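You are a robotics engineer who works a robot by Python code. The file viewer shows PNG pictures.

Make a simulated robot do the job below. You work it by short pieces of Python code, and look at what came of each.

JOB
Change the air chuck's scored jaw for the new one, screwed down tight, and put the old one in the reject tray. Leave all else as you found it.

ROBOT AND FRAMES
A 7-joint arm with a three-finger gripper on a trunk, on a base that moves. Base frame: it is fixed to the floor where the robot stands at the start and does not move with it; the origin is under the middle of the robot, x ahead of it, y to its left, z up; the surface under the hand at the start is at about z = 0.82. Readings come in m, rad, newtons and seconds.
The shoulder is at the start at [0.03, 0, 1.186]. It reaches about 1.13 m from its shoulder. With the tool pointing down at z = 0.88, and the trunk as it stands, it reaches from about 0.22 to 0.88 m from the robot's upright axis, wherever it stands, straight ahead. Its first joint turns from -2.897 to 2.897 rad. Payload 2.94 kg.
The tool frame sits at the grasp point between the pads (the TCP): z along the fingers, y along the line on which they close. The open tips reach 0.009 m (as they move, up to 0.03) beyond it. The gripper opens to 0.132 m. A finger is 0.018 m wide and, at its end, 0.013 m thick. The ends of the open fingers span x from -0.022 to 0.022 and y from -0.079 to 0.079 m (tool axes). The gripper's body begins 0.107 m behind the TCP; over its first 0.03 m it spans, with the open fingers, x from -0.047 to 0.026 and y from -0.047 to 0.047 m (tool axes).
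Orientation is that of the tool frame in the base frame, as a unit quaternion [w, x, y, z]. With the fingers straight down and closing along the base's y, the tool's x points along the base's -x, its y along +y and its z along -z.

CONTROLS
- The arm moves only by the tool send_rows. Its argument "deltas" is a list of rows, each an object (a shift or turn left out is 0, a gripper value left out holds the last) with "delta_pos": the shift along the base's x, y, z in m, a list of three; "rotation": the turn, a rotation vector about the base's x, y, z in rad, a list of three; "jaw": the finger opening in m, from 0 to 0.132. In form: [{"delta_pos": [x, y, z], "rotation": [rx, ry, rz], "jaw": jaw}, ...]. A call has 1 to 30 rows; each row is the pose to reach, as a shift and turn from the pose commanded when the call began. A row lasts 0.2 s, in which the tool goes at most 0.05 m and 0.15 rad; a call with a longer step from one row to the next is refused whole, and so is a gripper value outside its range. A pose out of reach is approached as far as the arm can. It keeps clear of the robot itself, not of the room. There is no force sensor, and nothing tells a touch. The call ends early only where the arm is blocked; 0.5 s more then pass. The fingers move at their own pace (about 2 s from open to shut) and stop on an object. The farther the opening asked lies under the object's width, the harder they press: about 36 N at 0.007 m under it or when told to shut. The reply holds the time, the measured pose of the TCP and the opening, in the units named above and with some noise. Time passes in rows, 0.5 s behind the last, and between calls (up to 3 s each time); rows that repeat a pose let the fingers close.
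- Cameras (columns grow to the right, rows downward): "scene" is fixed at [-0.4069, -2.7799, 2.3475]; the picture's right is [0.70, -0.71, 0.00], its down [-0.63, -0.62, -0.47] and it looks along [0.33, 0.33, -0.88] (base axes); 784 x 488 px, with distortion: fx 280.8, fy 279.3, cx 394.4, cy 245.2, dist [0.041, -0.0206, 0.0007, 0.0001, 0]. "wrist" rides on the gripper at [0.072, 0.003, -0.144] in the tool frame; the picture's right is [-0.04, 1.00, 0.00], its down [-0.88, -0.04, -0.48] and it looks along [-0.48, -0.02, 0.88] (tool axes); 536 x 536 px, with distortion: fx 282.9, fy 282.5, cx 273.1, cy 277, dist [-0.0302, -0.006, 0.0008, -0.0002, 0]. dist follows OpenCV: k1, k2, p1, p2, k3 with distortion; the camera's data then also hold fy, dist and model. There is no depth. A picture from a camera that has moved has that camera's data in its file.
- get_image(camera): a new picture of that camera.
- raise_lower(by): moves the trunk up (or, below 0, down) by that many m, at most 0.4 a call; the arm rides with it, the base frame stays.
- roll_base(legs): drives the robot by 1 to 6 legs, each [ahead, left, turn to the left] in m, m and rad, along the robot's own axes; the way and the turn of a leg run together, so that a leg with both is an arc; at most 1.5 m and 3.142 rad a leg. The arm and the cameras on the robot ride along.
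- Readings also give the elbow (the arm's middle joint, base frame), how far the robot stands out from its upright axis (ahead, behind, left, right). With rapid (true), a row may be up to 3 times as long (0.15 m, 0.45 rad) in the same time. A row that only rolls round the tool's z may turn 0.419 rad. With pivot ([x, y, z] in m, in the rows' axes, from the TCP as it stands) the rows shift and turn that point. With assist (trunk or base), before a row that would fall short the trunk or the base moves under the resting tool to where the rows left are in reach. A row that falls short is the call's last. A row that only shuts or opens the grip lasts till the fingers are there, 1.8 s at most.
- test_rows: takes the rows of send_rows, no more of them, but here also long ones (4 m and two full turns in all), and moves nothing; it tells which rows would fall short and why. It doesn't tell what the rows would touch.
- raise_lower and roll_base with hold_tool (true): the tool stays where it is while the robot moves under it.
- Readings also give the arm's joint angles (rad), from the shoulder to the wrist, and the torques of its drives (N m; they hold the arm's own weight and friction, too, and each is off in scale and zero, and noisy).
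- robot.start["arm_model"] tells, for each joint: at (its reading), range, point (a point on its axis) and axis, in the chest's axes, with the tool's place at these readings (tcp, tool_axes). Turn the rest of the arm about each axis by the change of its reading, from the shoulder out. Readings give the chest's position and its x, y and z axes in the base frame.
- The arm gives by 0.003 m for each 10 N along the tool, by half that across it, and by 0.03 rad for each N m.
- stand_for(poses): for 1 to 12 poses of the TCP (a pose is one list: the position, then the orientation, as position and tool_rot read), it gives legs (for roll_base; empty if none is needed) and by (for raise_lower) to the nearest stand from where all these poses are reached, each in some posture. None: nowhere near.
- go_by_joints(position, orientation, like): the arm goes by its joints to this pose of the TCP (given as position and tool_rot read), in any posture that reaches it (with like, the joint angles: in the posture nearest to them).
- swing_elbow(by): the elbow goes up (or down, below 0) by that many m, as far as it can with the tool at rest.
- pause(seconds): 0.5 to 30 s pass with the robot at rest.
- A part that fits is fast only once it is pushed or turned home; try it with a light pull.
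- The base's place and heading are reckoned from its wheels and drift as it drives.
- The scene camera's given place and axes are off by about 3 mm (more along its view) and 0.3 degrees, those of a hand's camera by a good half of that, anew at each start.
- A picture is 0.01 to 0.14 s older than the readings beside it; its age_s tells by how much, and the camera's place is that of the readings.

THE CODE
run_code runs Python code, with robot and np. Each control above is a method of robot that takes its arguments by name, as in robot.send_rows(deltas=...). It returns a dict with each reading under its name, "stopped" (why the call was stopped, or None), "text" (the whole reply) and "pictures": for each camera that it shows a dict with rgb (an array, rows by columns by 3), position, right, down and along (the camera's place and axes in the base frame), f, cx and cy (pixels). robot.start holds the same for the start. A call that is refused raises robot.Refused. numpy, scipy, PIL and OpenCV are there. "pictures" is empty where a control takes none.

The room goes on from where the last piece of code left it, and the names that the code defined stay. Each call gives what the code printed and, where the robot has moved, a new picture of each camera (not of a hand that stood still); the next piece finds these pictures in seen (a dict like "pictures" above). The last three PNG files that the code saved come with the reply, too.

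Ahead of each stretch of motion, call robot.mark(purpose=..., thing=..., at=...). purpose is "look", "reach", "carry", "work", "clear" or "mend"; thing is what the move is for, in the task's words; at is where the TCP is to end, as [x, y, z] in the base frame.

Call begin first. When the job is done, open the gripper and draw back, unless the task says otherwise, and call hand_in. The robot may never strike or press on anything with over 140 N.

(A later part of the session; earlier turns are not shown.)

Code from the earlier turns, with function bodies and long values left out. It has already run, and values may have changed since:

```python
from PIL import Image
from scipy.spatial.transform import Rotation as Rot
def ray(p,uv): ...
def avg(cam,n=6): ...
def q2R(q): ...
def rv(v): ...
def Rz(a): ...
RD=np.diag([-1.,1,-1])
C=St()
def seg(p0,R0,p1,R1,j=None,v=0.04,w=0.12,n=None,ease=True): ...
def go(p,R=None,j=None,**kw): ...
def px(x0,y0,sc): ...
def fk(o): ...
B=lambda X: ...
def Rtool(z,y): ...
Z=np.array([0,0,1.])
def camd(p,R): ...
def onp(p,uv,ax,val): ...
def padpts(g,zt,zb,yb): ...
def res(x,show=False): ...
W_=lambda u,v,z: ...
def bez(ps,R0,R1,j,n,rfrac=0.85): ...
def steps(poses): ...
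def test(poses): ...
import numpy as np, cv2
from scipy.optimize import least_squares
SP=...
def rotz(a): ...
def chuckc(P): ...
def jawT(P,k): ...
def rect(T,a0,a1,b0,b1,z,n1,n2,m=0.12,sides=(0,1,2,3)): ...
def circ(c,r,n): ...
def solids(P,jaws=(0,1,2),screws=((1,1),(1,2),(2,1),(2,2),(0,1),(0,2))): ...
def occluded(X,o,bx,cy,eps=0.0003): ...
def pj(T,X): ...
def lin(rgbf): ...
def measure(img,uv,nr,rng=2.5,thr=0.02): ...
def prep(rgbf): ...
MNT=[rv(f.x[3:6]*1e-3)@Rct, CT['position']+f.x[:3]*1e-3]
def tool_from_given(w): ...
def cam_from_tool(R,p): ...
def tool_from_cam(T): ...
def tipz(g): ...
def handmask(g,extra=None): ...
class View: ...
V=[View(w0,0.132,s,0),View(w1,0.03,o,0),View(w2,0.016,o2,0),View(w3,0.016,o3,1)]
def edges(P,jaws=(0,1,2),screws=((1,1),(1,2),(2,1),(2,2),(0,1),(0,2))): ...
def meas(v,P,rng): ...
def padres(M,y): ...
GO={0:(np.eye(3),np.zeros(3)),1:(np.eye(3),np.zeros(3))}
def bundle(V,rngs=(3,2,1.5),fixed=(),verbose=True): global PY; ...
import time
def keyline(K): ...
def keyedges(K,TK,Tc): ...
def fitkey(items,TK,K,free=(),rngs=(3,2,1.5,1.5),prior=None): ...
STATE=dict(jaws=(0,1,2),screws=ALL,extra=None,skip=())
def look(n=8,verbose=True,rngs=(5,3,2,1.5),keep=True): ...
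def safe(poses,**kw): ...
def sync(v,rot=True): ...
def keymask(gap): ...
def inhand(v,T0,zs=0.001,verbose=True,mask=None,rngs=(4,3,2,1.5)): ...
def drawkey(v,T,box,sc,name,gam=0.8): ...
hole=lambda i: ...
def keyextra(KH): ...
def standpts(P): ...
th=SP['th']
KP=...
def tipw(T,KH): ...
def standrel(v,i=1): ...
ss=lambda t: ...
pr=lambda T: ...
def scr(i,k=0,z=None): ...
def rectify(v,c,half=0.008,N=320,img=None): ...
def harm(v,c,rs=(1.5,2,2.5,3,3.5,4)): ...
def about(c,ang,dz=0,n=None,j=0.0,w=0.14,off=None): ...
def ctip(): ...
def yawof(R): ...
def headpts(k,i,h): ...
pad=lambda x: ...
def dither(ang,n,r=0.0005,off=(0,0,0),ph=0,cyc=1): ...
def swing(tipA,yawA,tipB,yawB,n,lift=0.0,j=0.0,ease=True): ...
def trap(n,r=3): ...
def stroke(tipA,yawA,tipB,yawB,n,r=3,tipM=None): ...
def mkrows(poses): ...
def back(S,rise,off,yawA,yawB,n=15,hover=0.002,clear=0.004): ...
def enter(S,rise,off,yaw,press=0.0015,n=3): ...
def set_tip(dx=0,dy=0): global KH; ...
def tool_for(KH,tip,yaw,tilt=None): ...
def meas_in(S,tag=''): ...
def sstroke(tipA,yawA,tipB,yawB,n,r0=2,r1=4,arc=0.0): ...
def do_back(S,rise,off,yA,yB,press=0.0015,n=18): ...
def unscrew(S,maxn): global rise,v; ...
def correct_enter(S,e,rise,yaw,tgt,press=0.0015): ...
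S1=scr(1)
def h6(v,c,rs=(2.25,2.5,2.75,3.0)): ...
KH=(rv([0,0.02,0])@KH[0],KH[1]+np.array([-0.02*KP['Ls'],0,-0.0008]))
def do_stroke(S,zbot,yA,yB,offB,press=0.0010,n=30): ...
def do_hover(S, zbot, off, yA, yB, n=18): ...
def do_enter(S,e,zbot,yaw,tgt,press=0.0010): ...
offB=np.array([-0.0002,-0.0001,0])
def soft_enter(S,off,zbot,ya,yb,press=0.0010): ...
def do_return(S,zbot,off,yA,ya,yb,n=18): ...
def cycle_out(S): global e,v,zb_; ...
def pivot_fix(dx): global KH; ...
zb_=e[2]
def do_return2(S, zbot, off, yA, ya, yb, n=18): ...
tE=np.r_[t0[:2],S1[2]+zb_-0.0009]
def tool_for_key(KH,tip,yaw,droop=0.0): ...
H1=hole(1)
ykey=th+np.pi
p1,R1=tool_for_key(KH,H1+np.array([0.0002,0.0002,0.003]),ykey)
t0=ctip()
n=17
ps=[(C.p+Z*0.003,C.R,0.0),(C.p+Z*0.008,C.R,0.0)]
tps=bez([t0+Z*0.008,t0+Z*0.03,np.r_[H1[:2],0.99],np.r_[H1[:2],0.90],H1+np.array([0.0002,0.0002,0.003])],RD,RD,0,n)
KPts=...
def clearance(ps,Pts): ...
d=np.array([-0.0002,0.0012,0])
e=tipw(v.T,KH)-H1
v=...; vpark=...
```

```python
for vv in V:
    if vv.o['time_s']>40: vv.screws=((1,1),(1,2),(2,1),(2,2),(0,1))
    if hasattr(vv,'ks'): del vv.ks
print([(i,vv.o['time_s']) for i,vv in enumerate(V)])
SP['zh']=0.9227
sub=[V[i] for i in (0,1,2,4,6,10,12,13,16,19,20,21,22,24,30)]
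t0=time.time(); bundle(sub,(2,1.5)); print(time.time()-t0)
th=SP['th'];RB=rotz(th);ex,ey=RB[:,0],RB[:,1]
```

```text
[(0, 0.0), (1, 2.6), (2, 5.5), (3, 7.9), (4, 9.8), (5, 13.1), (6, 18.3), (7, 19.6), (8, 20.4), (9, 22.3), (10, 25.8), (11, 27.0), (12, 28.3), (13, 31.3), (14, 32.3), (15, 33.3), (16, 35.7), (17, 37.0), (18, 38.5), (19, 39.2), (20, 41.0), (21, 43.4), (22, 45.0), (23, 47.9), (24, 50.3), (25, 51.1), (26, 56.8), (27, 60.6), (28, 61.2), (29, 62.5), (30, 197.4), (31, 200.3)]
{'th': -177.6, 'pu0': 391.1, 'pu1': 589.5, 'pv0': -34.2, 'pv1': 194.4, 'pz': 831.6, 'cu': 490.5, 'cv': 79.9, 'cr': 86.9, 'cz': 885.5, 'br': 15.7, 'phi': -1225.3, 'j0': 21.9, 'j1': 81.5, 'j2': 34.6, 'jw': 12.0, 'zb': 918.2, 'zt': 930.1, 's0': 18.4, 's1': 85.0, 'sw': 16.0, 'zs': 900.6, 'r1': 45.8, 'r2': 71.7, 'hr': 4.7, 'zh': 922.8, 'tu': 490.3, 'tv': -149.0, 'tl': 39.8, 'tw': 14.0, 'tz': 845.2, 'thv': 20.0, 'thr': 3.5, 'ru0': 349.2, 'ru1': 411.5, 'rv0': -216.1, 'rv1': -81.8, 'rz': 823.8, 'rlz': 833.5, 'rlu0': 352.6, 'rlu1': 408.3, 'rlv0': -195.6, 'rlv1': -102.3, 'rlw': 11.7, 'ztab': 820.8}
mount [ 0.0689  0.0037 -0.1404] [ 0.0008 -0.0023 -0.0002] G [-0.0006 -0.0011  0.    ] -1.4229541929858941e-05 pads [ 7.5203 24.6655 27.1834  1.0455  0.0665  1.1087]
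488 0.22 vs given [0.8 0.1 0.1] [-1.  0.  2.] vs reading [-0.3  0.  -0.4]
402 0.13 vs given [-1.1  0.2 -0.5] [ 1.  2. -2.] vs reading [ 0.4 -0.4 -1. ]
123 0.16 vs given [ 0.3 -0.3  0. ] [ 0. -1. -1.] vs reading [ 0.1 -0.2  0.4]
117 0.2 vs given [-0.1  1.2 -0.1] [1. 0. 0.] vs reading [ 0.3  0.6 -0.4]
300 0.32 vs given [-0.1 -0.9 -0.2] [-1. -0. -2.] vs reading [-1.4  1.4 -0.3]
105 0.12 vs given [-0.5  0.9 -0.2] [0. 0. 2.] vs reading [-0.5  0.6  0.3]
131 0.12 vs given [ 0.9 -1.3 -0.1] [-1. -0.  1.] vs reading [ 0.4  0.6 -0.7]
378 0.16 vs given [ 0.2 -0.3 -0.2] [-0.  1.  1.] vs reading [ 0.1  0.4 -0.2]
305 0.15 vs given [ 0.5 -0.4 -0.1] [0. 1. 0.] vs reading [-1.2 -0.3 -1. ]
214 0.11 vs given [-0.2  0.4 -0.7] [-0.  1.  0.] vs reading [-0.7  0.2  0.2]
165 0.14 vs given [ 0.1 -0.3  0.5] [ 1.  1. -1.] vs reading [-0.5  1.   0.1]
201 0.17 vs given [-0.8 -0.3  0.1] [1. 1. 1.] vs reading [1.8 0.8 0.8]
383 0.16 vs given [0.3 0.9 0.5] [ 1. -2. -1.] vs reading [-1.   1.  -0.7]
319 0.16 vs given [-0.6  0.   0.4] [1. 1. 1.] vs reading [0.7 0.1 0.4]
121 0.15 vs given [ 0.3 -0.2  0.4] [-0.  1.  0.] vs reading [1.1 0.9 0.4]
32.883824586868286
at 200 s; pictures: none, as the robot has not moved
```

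```python
SP['zh']=0.9232
# jaw frame: origin at the middle of the body's top face, +x to the outer end, z up
JL=(SP['j1']-SP['j0'])/2; JC=(SP['j1']+SP['j0'])/2; JS=SP['j2']-JC; JW=SP['jw']; JH=SP['zt']-SP['zb']; JH1=SP['r1']-JC; JH2=SP['r2']-JC
print(JL,JS,JH,JH1,JH2)
def jawedges(T,holes=True,hr=0.0034):
    a=rect(T,JS,JL,-JW,JW,0,12,7,0.1,(0,1,2)); b=rect(T,-JL,JS,-JW,JW,JH,5,8,0.15); out=[a,b]
    if holes:
        for x in (JH1,JH2):
            X,D=circ([x,0,0],hr,12); out.append((X@T[0].T+T[1],D@T[0].T))
    return np.vstack([o[0] for o in out]),np.vstack([o[1] for o in out])
def fitjaw(items,T,holes=True,rngs=(4,3,2,1.5),sig=(20,20,20,1e-2,1e-2,500),hr=0.0034):
    sig=np.array(sig,float);Tp=T
    for rng in rngs:
        ms=[];X,D=jawedges(T,holes,hr)
        for img,Tc,mask in items:
            uv=pj(Tc,X);t=pj(Tc,X+D*1e-4)-uv;t/=np.linalg.norm(t,axis=1)[:,None];nr=np.c_[-t[:,1],t[:,0]]
            iu=np.clip(np.round(uv).astype(int),0,535);ok=(mask[iu[:,1],iu[:,0]]==0)&(uv.min(1)>4)&(uv.max(1)<531)
            ok&=~occluded(X,Tc[1],[(T,[-JL,-JW,0],[JS,JW,JH])],[])
            idx=np.where(ok)[0]
            if len(idx)==0: ms.append((idx,nr[idx],uv[idx]));continue
            off,g,b=measure(img,uv[idx],nr[idx],rng,0.04);idx=idx[g];ms.append((idx,nr[idx],uv[idx]+nr[idx]*off[g,None]))
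        T0=T;un=lambda x:(rv(x[3:]*1e-3)@T0[0],T0[1]+x[:3]*1e-3)
        def R_(x):
            Tn=un(x);X=jawedges(Tn,holes,hr)[0];o=np.concatenate([((pj(it[1],X[idx])-tg)*nr).sum(1) for it,(idx,nr,tg) in zip(items,ms)])/0.3
            return np.r_[np.sign(o)*np.sqrt(np.log1p(o*o)),np.r_[Tn[1]-Tp[1],Rot.from_matrix(Tn[0]@Tp[0].T).as_rotvec()]*1e3/sig]
        r=least_squares(R_,np.zeros(6));T=un(r.x)
    return T,[len(m[0]) for m in ms],np.median(np.abs(r.fun)).round(2)
N=px(440,250,14); z0=0.842
Pq=[V[1].T[1]+d*((z0-V[1].T[1][2])/d[2]) for d in ray(camd(V[1].T[1],V[1].T[0]),[N(975,522),N(775,742),N(790,590)])]
a0=np.arctan2(*( (Pq[0]-Pq[1])[[1,0]] ))-np.pi/2; print(Pq,np.rad2deg(a0))
TJ=(Rz(a0),(Pq[0]+Pq[1])/2-Rz(a0)[:,0]*JL)
its=[(V[i].img,V[i].T,V[i].mask) for i in (1,13,14,18,19,21,23)]
TJ,n_,e_=fitjaw(its[:1],TJ,sig=(20,20,1e-3,1e-2,1e-2,500))
TJ,n_,e_=fitjaw(its,TJ); print(TJ[1],yawof(TJ[0]),n_,e_)
tl=[]
for i in (1,19,21):
    c=pj(V[i].T,TJ[1])[0].astype(int); tl.append(V[i].draw(SP,(c[0]-35,c[1]-30,c[0]+35,c[1]+30),7,None,pts=jawedges(TJ)[0]))
Image.fromarray(np.hstack(tl)).save('a.png')
```

```text
0.029822232873254896 -0.017101520846468425 0.011925634899548565 -0.005836546371822425 0.02002067726322431
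[array([0.6869, 0.2197, 0.842 ]), array([0.709 , 0.2092, 0.842 ]), array([0.693 , 0.2052, 0.842 ])] 64.61215060288723
[0.6848 0.1866 0.8425] 65.05224611187971 [62, 60, 63, 6, 5, 60, 58] 0.53
at 200 s; pictures: a.png
```

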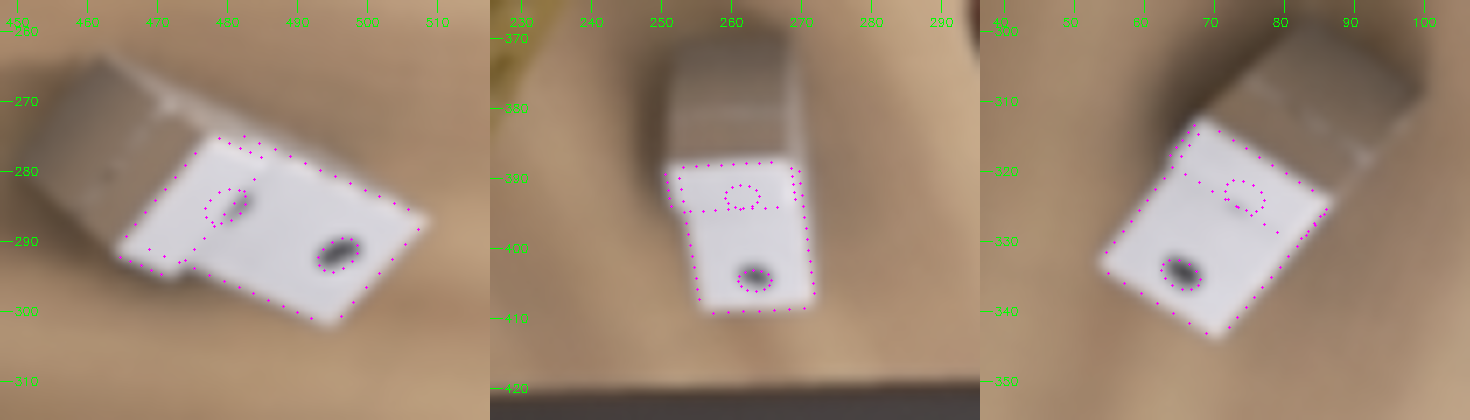

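```python
STATE['extra']=None
S1,S2=scr(1),scr(2)
def Ryaw(deg): return Rz(np.deg2rad(deg))@np.diag([1.,-1,-1])
X0=0.0075; Rs=Ryaw(77)
gs=lambda S:np.r_[(S-Rs@np.array([X0,0,0]))[:2],0.9487]
sync(vpark)
pre=gs(S2)+Z*0.013
robot.mark(purpose='reach',thing="scored jaw's outer screw",at=list(gs(S2)))
def flow(ctrl,R0,R1,j,n,r0=0.15,r1=0.85):
    ps=bez(ctrl,R0,R1,j,n); a=Rot.from_matrix(R1@R0.T).as_rotvec()
    return [(p,rv(a*ss(((i+1)/n-r0)/(r1-r0)))@R0,j) for i,(p,_,_) in enumerate(ps)]
ps=flow([C.p,C.p+Z*0.10,C.p+Z*0.12,pre+Z*0.04,pre],C.R,Rs,0.018,17,0.2,0.9)
FT=np.array([[x,y,.029] for x in(-.022,.022) for y in(-.022,.022)])
print(steps(ps),clearance(ps,FT))
safe(ps,rapid=True)
v=look(8)
def headfit(v,c,zh,hr=0.0047,h=0.005):
    # centre of a screw head from its outline
    c=np.r_[c[:2],zh]
    for rng in (3,2,1.5):
        a=np.arange(28)*2*np.pi/28; d=np.c_[np.cos(a),np.sin(a),0*a]; vd=v.T[1]-c; low=(d@vd)>0
        f_=lambda c:c+hr*d-np.outer(low,Z)*h
        uv=pj(v.T,f_(c)); t=pj(v.T,f_(c)+np.cross(Z,d)*1e-4)-uv; t/=np.linalg.norm(t,axis=1)[:,None]; nr=np.c_[-t[:,1],t[:,0]]
        iu=np.round(uv).astype(int); ok=v.mask[iu[:,1],iu[:,0]]==0
        off,g,b=measure(v.img,uv,nr,rng,0.03); g&=ok; tg=uv+nr*off[:,None]
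        r=least_squares(lambda x:((pj(v.T,f_(c+np.r_[x,0]*1e-3))-tg)*nr).sum(1)[g],np.zeros(2),loss='cauchy',f_scale=0.3); c=c+np.r_[r.x,0]*1e-3
    return c
def fingerpts(R,p,g):
    L=[]
    for x0,x1,sg in ((.004,.022,1),(-.022,-.004,1),(-.009,.009,-1)):
        L.append(rect((np.eye(3),np.zeros(3)),x0,x1,*sorted((sg*g/2,sg*(g/2+.013))),0.029,7,5,0)[0])
    return p+np.vstack(L)@R.T
v.draw(SP,(200,150,350,290),7,'a.png',pts=np.vstack([fingerpts(Rs,gs(S2),0.018),circ(S2+Z*0.004,0.005,20)[0],circ(S1+Z*0.004,0.005,20)[0]]),gam=0.7)
```

```text
(np.float64(0.02054884052756343), np.float64(0.20319617691998737)) [3, 13, 29, 46, 64, 80, 93, 103, 109, 112, 28, 24, 19, 14, 8, 4, 2]
t 204.5 pos [ 0.5199 -0.0824  0.9601] err mm [ 0.5  0.4 -1.6] rot mrad [-4.  2.  4.] gap 0.018 
   q [0.143, 0.284, 0.555, 1.545, -0.002, 0.752, 1.649] tq [-0.71, -38.35, -16.53, -12.42, 0.15, -0.04, 0.15]
fit (337, 0.185) tool-cmd mm [ 0.5 -0.9 -0.8] mrad [1. 1. 4.] | tool-given [-0.4 -0.1 -0.5] [4. 2. 0.]
at 205 s; pictures: scene, wrist, a.png
```

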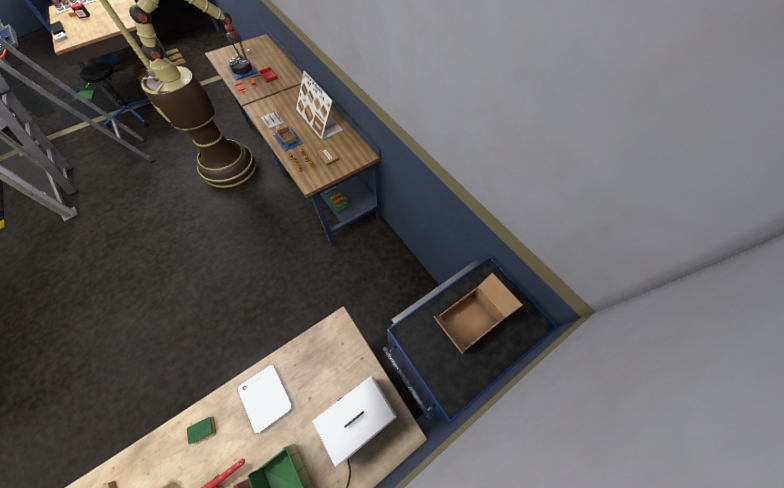

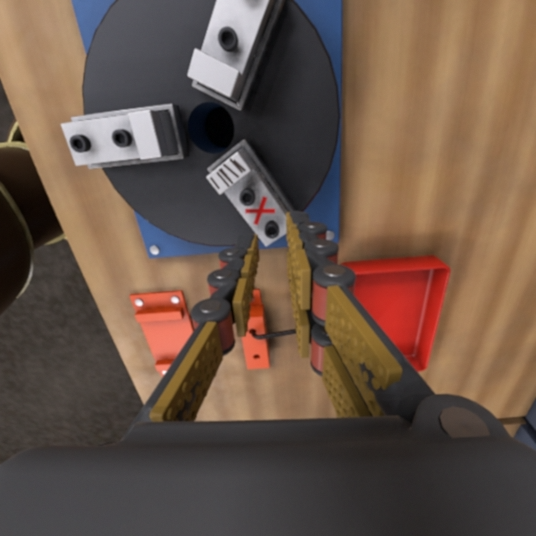

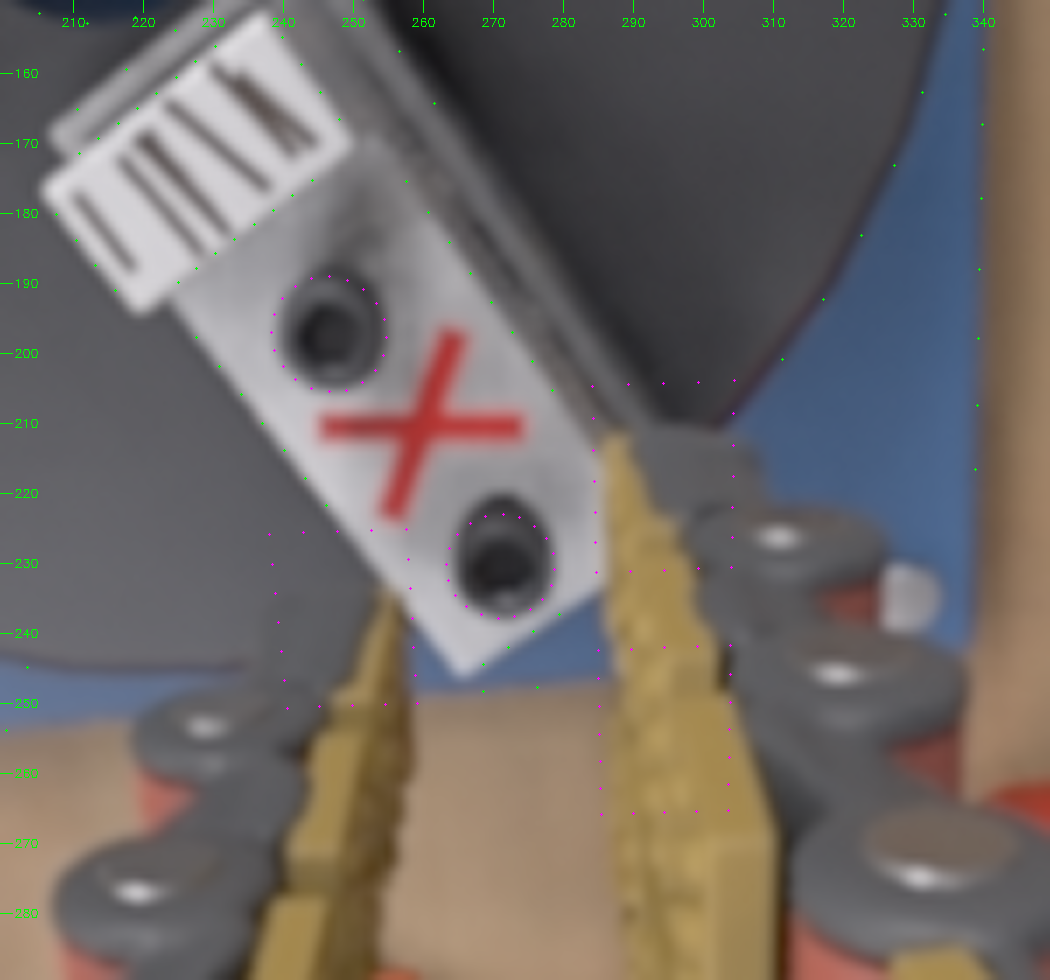

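```python
hO=headfit(v,S2,0.927); hI=headfit(v,S1,0.927); print((hO-S2)*1e3,(hI-S1)*1e3)
C.p=C.p+np.r_[v.ep[:2],v.ep[2]*0.5]
g=np.r_[(hO-Rs@np.array([0.0068,0,0]))[:2],0.9487]
safe(seg(C.p,C.R,g,Rs,0.018,n=3),verbose=False)
v=look(5,keep=False); print('head in tool',v.tool[0].T@(hO-v.tool[1])*1e3,C.last['joint torques'])
safe([(g,Rs,0.0)])
vg=look(5,keep=False); print('head in tool',vg.tool[0].T@(hO-vg.tool[1])*1e3)
robot.mark(purpose='carry',thing="scored jaw's outer screw",at=list(g+Z*0.035))
safe(seg(C.p,C.R,g+Z*0.003,Rs,0.0,n=2))
v=look(5,keep=False)
v.draw(SP,(230,195,320,275),12,'a.png',gam=0.7)
```

```text
[ 0.1975 -0.3332  3.8   ] [ 0.0604 -0.1937  3.8   ]
fit (333, 0.205) tool-cmd mm [-0.3 -1.1 -0.4] mrad [1. 1. 4.] | tool-given [ 0.2 -0.2  0.3] [2. 0. 1.]
head in tool [ 7.9071  0.0593 21.3275] [-0.56, -38.83, -16.32, -12.15, 0.06, -0.16, 0.2]
t 206.7 pos [ 0.5204 -0.0821  0.9482] err mm [ 0.6  0.3 -0.5] rot mrad [-4.  2.  4.] gap 0.0094 
   q [0.145, 0.3, 0.565, 1.541, -0.003, 0.733, 1.649] tq [-0.81, -38.97, -16.47, -12.25, 0.07, -0.06, 0.19]
fit (318, 0.221) tool-cmd mm [ 0.1 -1.6  0. ] mrad [1. 1. 4.] | tool-given [ 0.2 -0.3  0.2] [2. 0. 1.]
head in tool [ 8.2884 -0.3886 21.7387]
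t 207.6 pos [ 0.5212 -0.083   0.9523] err mm [ 1.4 -0.6  0.6] rot mrad [-4.  2.  4.] gap 0.0094 
   q [0.143, 0.295, 0.562, 1.541, -0.003, 0.74, 1.651] tq [-0.75, -37.93, -16.48, -12.62, 0.2, 0.08, 0.13]
fit (316, 0.205) tool-cmd mm [ 0.3 -1.   1.2] mrad [0. 1. 4.] | tool-given [-1.4  0.5  0.2] [4. 1. 1.]
at 208 s; pictures: scene, wrist, a.png
```

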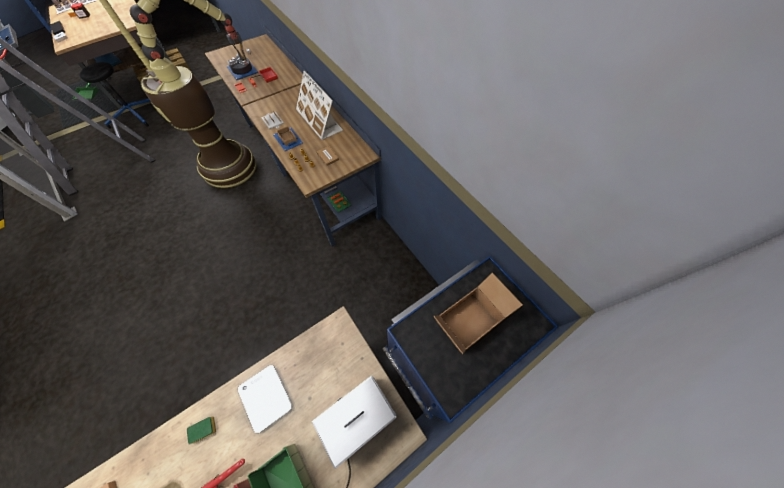

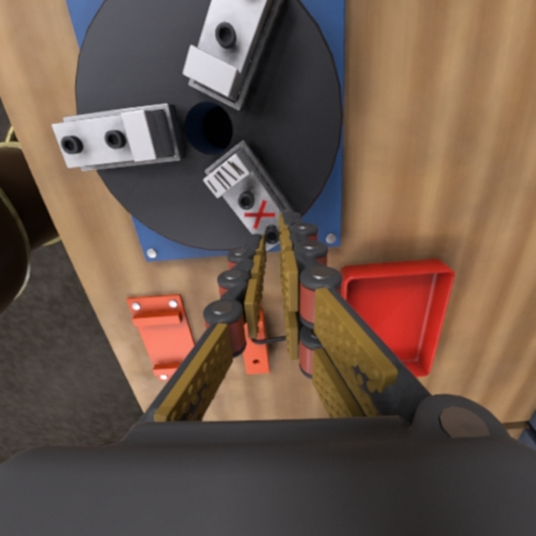

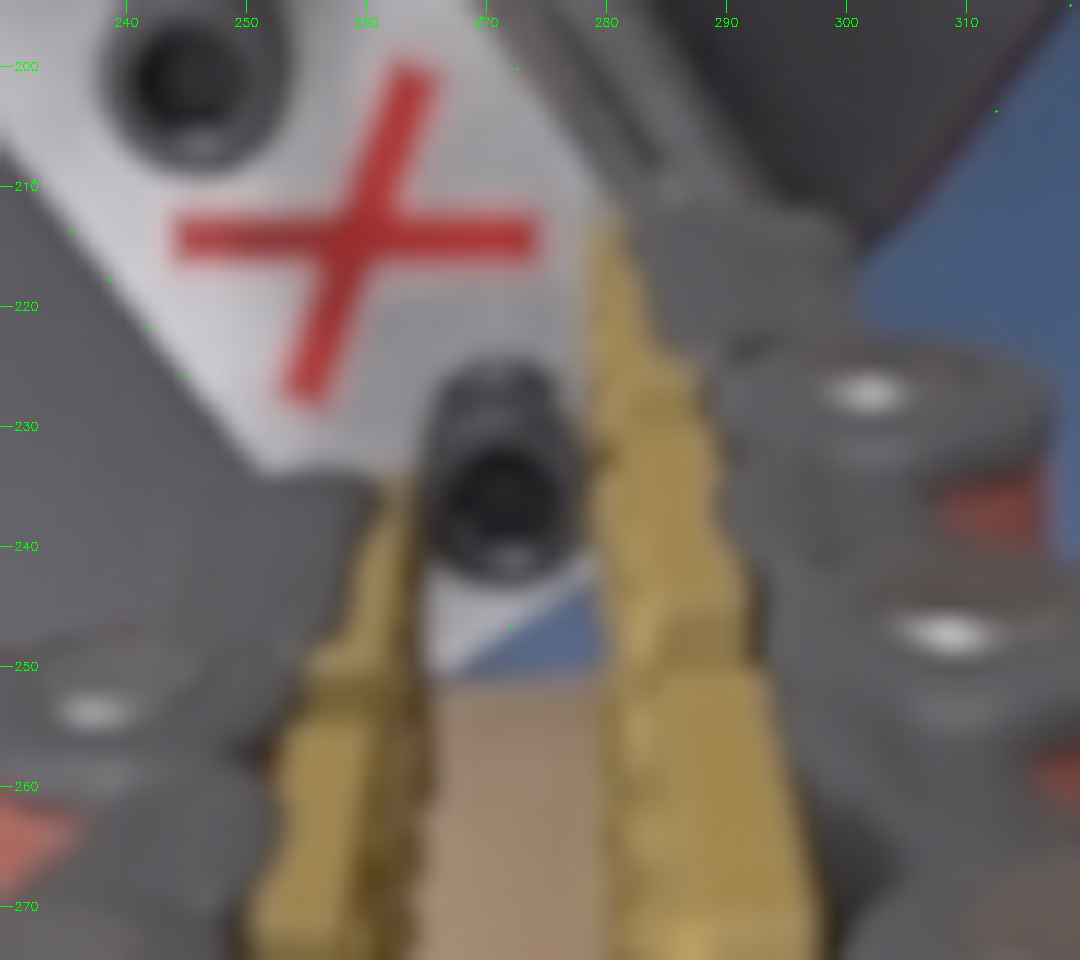

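```python
safe(seg(C.p,C.R,C.p+Z*0.032,Rs,0.0,n=6))
v=look(10,keep=False)
v.draw(SP,(235,195,315,265),14,'a.png',gam=0.7)
```

```text
t 209.1 pos [ 0.5203 -0.0818  0.9839] err mm [0.5 0.6 0.2] rot mrad [-4.  2.  4.] gap 0.0094 
   q [0.143, 0.26, 0.536, 1.546, -0.003, 0.796, 1.651] tq [-0.53, -37.23, -16.52, -13.11, 0.11, 0.08, 0.18]
fit (338, 0.18) tool-cmd mm [ 0.3 -0.5  0.6] mrad [0. 2. 4.] | tool-given [ 0.1 -1.7  0.6] [2. 2. 2.]
at 209 s; pictures: scene, wrist, a.png
```

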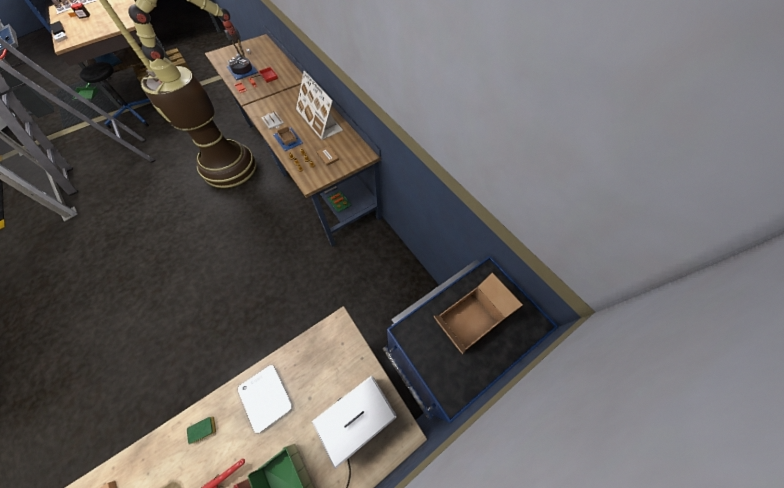

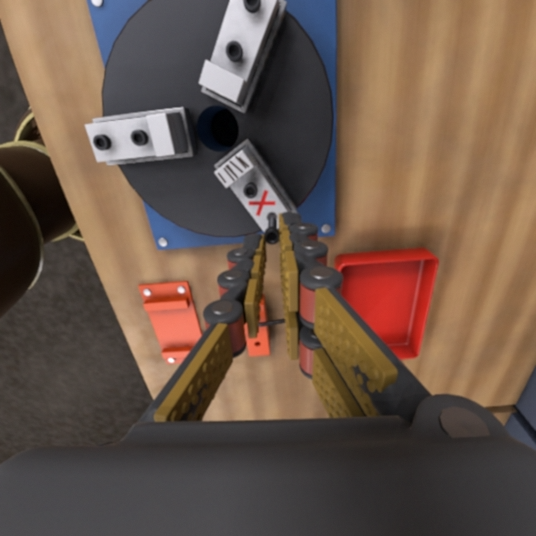

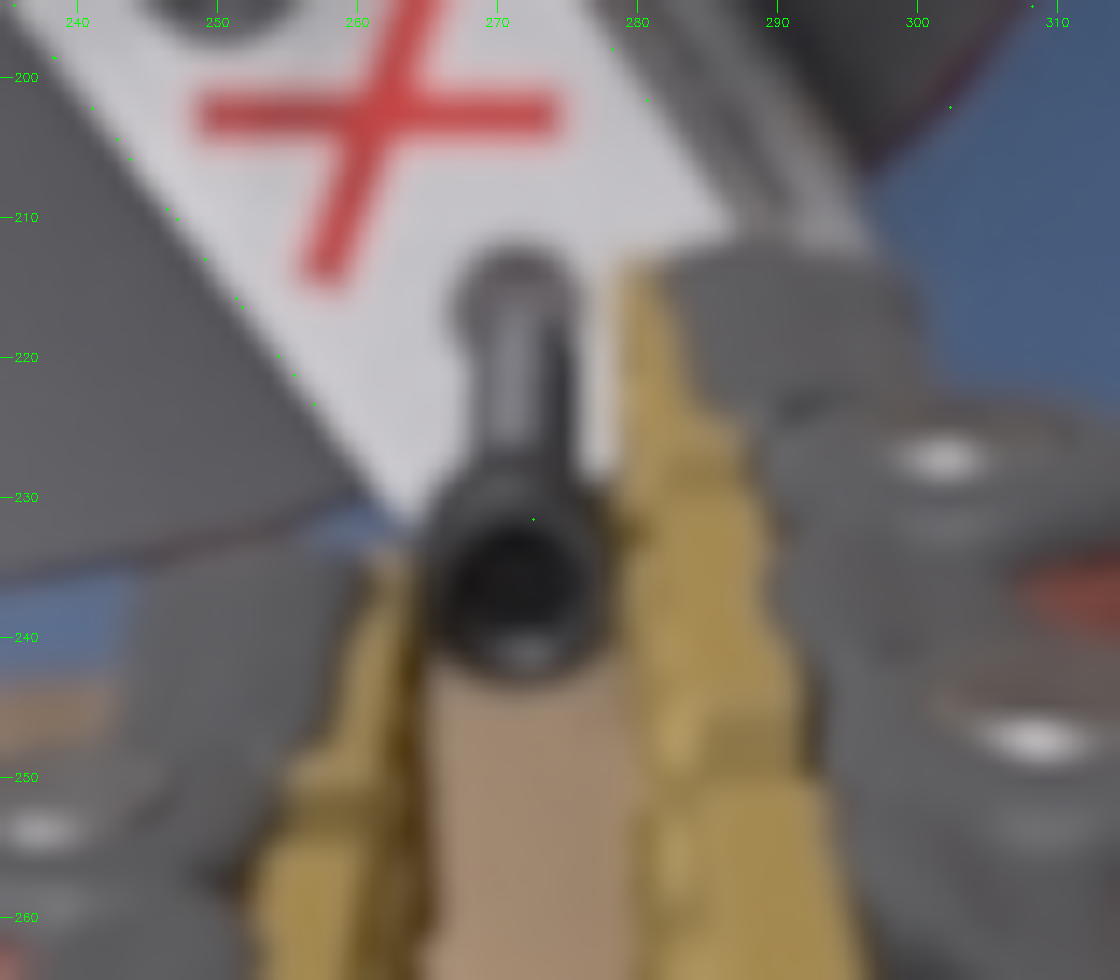

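```python
SH=np.array([0.0083,-0.0001,0.0217]); SL=0.0305; ST=SH+[0,0,SL]
jh=lambda T,x:T[1]+T[0][:,0]*x
C.p=C.p+v.ep*np.array([1,1,1])*0.5
pT=jh(TJ,JH2)+Z*0.005-Rs@ST+np.array([-0.002,-0.003,0])
robot.mark(purpose='carry',thing="scored jaw's outer screw",at=list(pT-Z*0.024))
ps=bez([C.p,C.p+np.array([0.03,0.01,0.04]),pT+np.array([-0.03,-0.08,0.11]),pT+Z*0.04,pT],C.R,Rs,0.0,14)
print(steps(ps),clearance(ps,np.array([ST])))
safe(ps+[ps[-1]])
def rawlook(n=8):
    w,_=avg('wrist',n); v=View(w,C.last['finger_gap'],C.last,1,**STATE)
    Rg,tg=GO[1]; R=Rot.from_matrix([Rg@v.given[0],Rg@q2R(C.last['tool_rot']),C.R]).mean().as_matrix(); p=0.5*(Rg@v.given[1]+tg)+0.5*(Rg@np.array(C.last['position'])+tg)
    v.T=cam_from_tool(R,p); v.tool=(R,p); v.idx=np.array([],int); return v
v=rawlook(10)
TJ1,n_,e_=fitjaw([(v.img,v.T,v.mask)],TJ,rngs=(6,4,3,2,1.5),sig=(20,20,1.0,1e-2,1e-2,500)); print((TJ1[1]-TJ[1])*1e3,yawof(TJ1[0]),n_,e_)
def screwpts(R,p,H,T):
    a=(T-H)/np.linalg.norm(T-H); return p+np.vstack([circ(H,0.005,20)[0],circ(T,0.003,16)[0]])@R.T
v.draw(SP,(230,190,320,275),12,'a.png',pts=np.vstack([jawedges(TJ1)[0],screwpts(*v.tool,SH,ST)]),gam=0.8)
print('tip-hole',(v.tool[1]+v.tool[0]@ST-jh(TJ1,JH2))*1e3)
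```

```text
(np.float64(0.052302115420131606), np.float64(0.0)) [4, 9, 16, 20, 21, 100, 89, 74, 56, 38, 22, 11, 4, 1]
Traceback (most recent call last):
  File "code81", line 9, in <module>
    safe(ps+[ps[-1]])
    ~~~~^^^^^^^^^^^^^
  File "code20", line 18, in safe
    return send(poses,**kw)
  File "code4", line 21, in send
    out=robot.send_rows(deltas=mkrows(ch),**kw)
Refused: row 7 steps farther than a row can; nothing moved
at 209 s; pictures: scene, wrist
```

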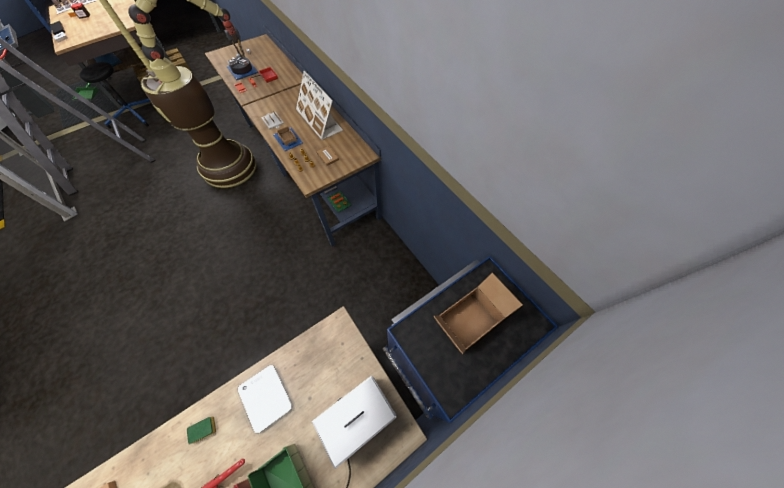

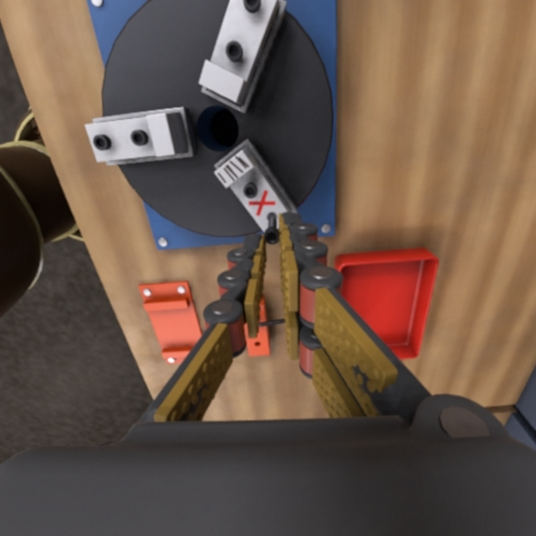

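```python
pT=jh(TJ,JH2)+Z*0.006-Rs@ST-Rs[:,0]*0.007
ps=bez([C.p,C.p+np.array([0.03,0.01,0.04]),pT+np.array([-0.03,-0.08,0.11]),pT+Z*0.04,pT],C.R,Rs,0.0,16)
print(steps(ps),clearance(ps,np.array([ST])))
safe(ps)
def rawlook(n=8):
    w,_=avg('wrist',n); v=View(w,C.last['finger_gap'],C.last,1,**STATE)
    Rg,tg=GO[1]; R=Rot.from_matrix([Rg@v.given[0],Rg@q2R(C.last['tool_rot'])]).mean().as_matrix(); p=0.5*(Rg@v.given[1]+tg)+0.5*(Rg@np.array(C.last['position'])+tg)
    v.T=cam_from_tool(R,p); v.tool=(R,p); v.idx=np.array([],int); return v
v=rawlook(10)
TJ1,n_,e_=fitjaw([(v.img,v.T,v.mask)],TJ,rngs=(6,4,3,2,1.5),sig=(20,20,1.0,1e-2,1e-2,500)); print((TJ1[1]-TJ[1])*1e3,yawof(TJ1[0]),n_,e_)
def screwpts(R,p,H,T):
    return p+np.vstack([circ(H,0.005,20)[0],circ(T,0.003,16)[0]])@R.T
v.draw(SP,(230,180,320,275),11,'a.png',pts=np.vstack([jawedges(TJ1)[0],screwpts(*v.tool,SH,ST)]),gam=0.8)
print('tip-hole',(v.tool[1]+v.tool[0]@ST-jh(TJ1,JH2))*1e3)
```

```text
(np.float64(0.04527592186506859), np.float64(0.0)) [3, 8, 13, 19, 21, 20, 100, 90, 76, 61, 45, 31, 19, 10, 4, 2]
t 212.7 pos [0.691  0.1918 0.8998] err mm [ 1.1  2.  -0.9] rot mrad [-4.  2.  4.] gap 0.0094 
   q [-0.255, 0.841, 0.349, 0.96, -0.002, 0.99, 2.047] tq [-0.69, -54.9, -19.34, -15.0, -0.06, 0.1, 0.26]
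[ 0.8461 -1.6956 -0.1325] 64.76795453092089 [10] 0.12
tip-hole [-1.2847 -3.8853  4.9844]
at 213 s; pictures: scene, wrist, a.png
```

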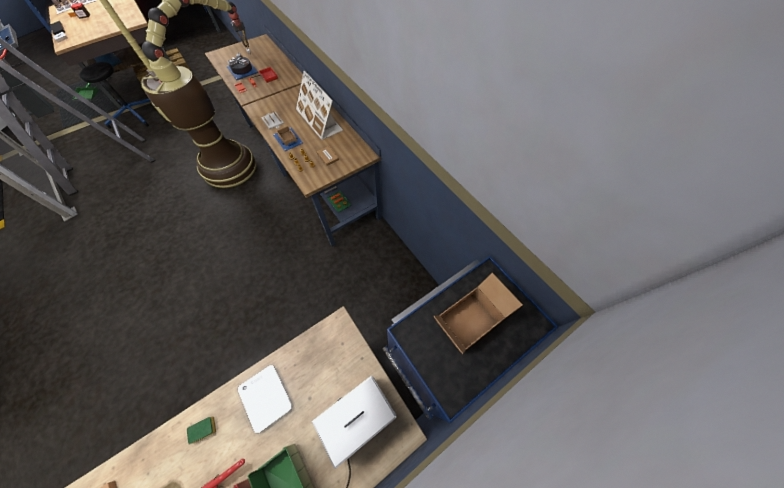

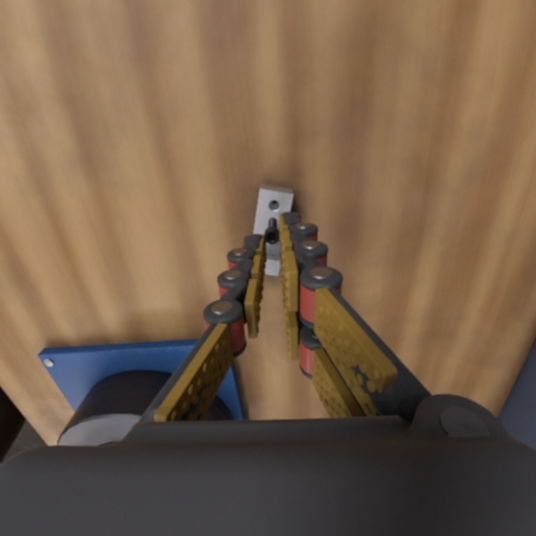

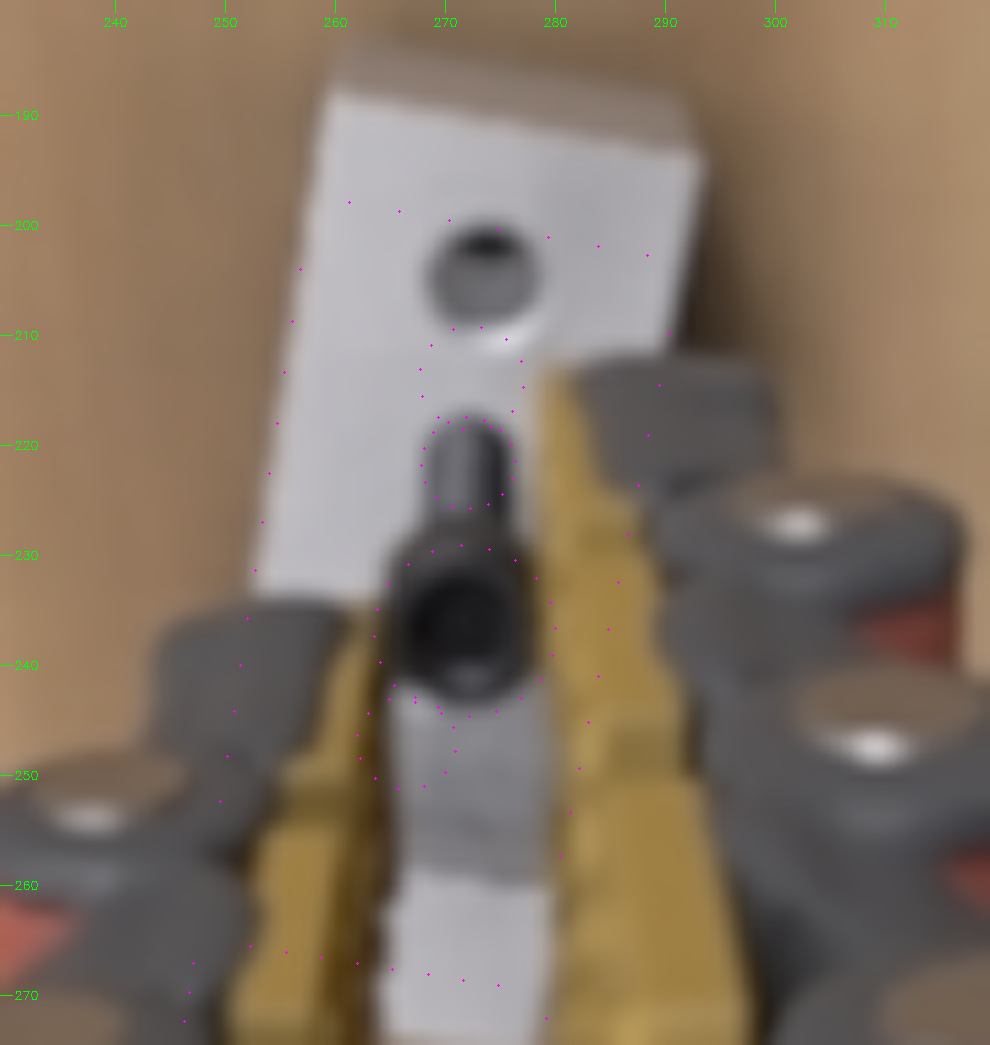

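```python
def tightmask():
    m=np.zeros((536,536),np.uint8)
    for poly in ([(276,209),(304,209),(322,222),(345,262),(410,360),(460,420),(279,420),(277,260)],[(241,231),(267,231),(268,420),(130,420),(200,300),(228,247)],[(262,226),(266,214),(280,214),(282,247),(262,247)]):
        cv2.fillPoly(m,[np.array(poly,np.int32)],1)
    m[415:]=1; return m
TM=tightmask()
def hit(T,uv,z): d=ray(camd(T[1],T[0]),[uv])[0]; return T[1]+d*((z-T[1][2])/d[2])
h=hit(v.T,(273.4,205.4),TJ[1][2]); print(h-jh(TJ,JH2))
T0=(TJ[0],TJ[1]+h-jh(TJ,JH2))
for sz in (1e-3,10):
    TJ1,n_,e_=fitjaw([(v.img,v.T,TM)],T0,rngs=(3,2,1.5),sig=(20,20,sz,1e-2,1e-2,500)); print(TJ1[1],yawof(TJ1[0]),n_,e_)
TJ2,n_,e_=fitjaw([(v.img,v.T,TM)]+its[:3]+its[5:],TJ1,rngs=(4,3,2,1.5)); print('joint',TJ2[1],yawof(TJ2[0]),n_,e_)
v2=View(v.w,v.gap,v.o,1,**STATE);v2.T=v.T;print(v2.fit(SP),(tool_from_cam(v2.T)[1]-v.tool[1])*1e3)
v.draw(SP,(230,180,320,285),10,'a.png',pts=np.vstack([jawedges(TJ1)[0]]),gam=0.8)
```

```text
[ 0.0032  0.004  -0.    ]
[0.6885 0.1908 0.8425] 65.46675817265368 [33] 0.47
[0.6882 0.1903 0.8395] 65.03779859896889 [34] 0.29
joint [0.6873 0.1903 0.8387] 64.9565561455903 [34, 61, 60, 64, 61, 58] 0.76
(15, 0.096) [-3.8861  4.8591  0.6413]
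at 213 s; pictures: a.png
```

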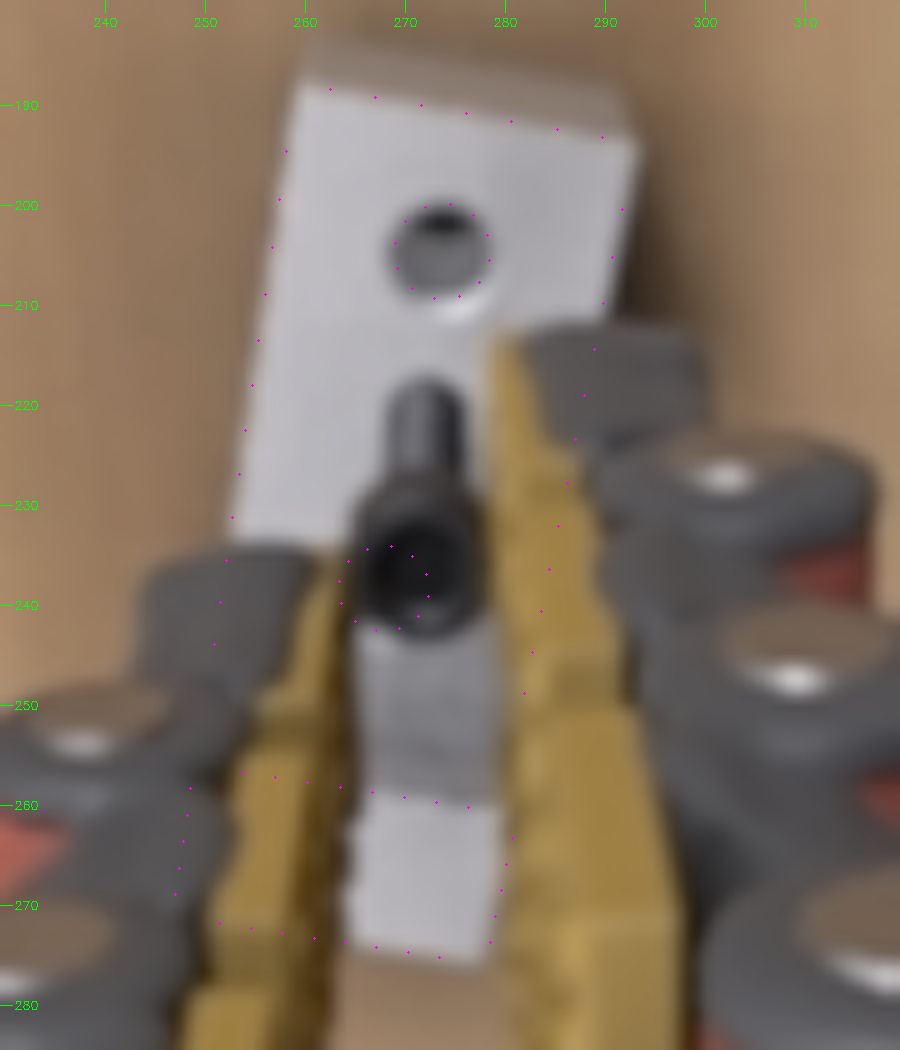

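```python
TJ=(TJ1[0],TJ1[1].copy()); TJ[1][2]=0.8393
ST=hit(MNT,(272.2,221.4),0.0502); print(ST)
def tiprel(x,n=6,tag=''):
    v=rawlook(n)
    T,n_,e_=fitjaw([(v.img,v.T,TM)],TJ,rngs=(4,3,2,1.5),sig=(5,5,0.7,1e-2,1e-2,30),holes=False)
    e=v.tool[1]+v.tool[0]@ST-jh(T,x); print(tag,'jaw',((T[1]-TJ[1])*1e3).round(1),round(yawof(T[0]),1),n_,e_,'tip-hole',(e*1e3).round(2),'z err',round((v.tool[1][2]-C.p[2])*1e3,1),C.last['joint torques'])
    v.draw(SP,(235,190,315,280),11,'a.png',pts=np.vstack([jawedges(T)[0],v.tool[1]+circ(ST,0.003,16)[0]@v.tool[0].T]),gam=0.8)
    return v,T,e
e=v.tool[1]+v.tool[0]@ST-jh(TJ,JH2); print(e*1e3)
pH=C.p-e+Z*0.002
safe(bez([C.p,pH+Z*0.005,pH],C.R,C.R,0.0,4),verbose=False)
v,T,e=tiprel(JH2)
```

```text
[0.0091 0.     0.0502]
[-3.421  -8.5229 10.0391]
 jaw [-0.8 -0.4  0.6] 64.9 [17] 0.13 tip-hole [-0.17 -0.55  2.47] z err -0.1 [-0.61, -55.93, -18.85, -14.52, 0.06, -0.02, 0.21]
at 214 s; pictures: scene, wrist, a.png
```

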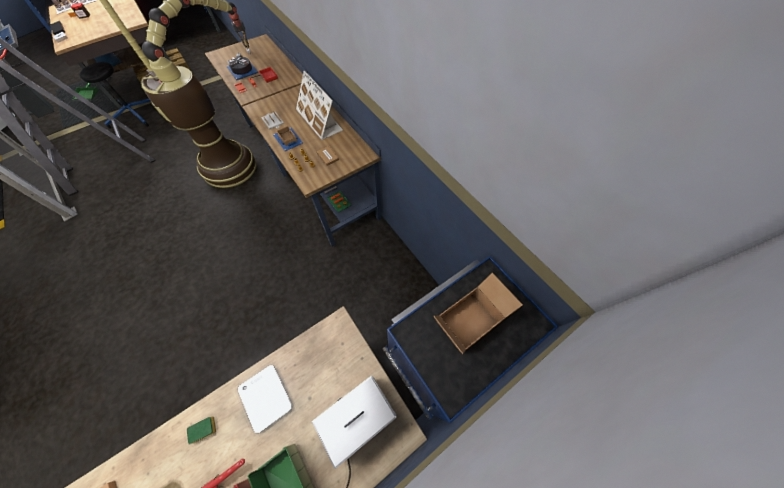

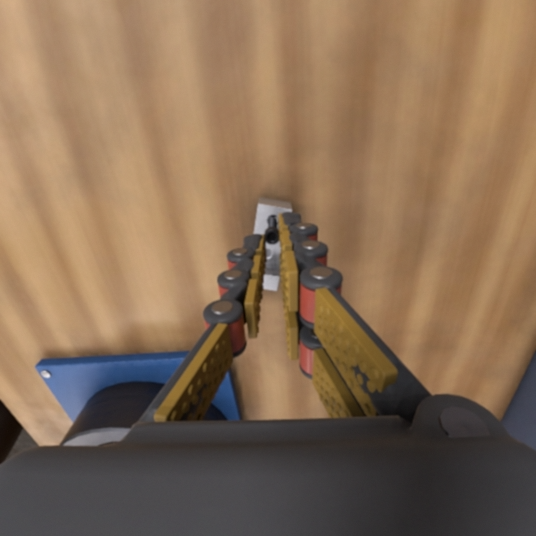

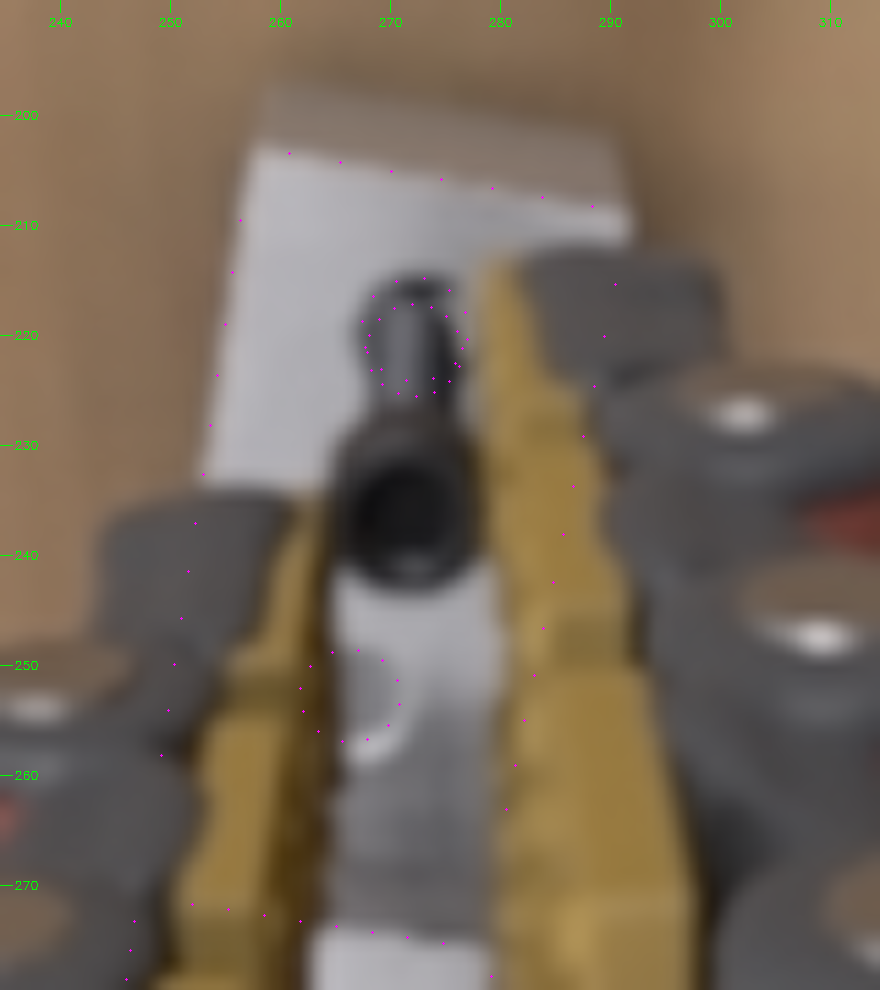

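```python
d=np.array([0.0001,0.0004,0])
safe([(C.p+d-Z*z,C.R,0.0) for z in (0.0012,0.003,0.0048,0.0065)],verbose=False)
v,T,e=tiprel(JH2)
```

```text
jaw [ 0.8 -0.2  0.2] 64.5 [13] 0.21 tip-hole [-0.19  0.19 -3.19] z err 0.4 [-0.39, -56.51, -18.87, -14.35, 0.15, -0.14, 0.13]
at 215 s; pictures: scene, wrist, a.png
```

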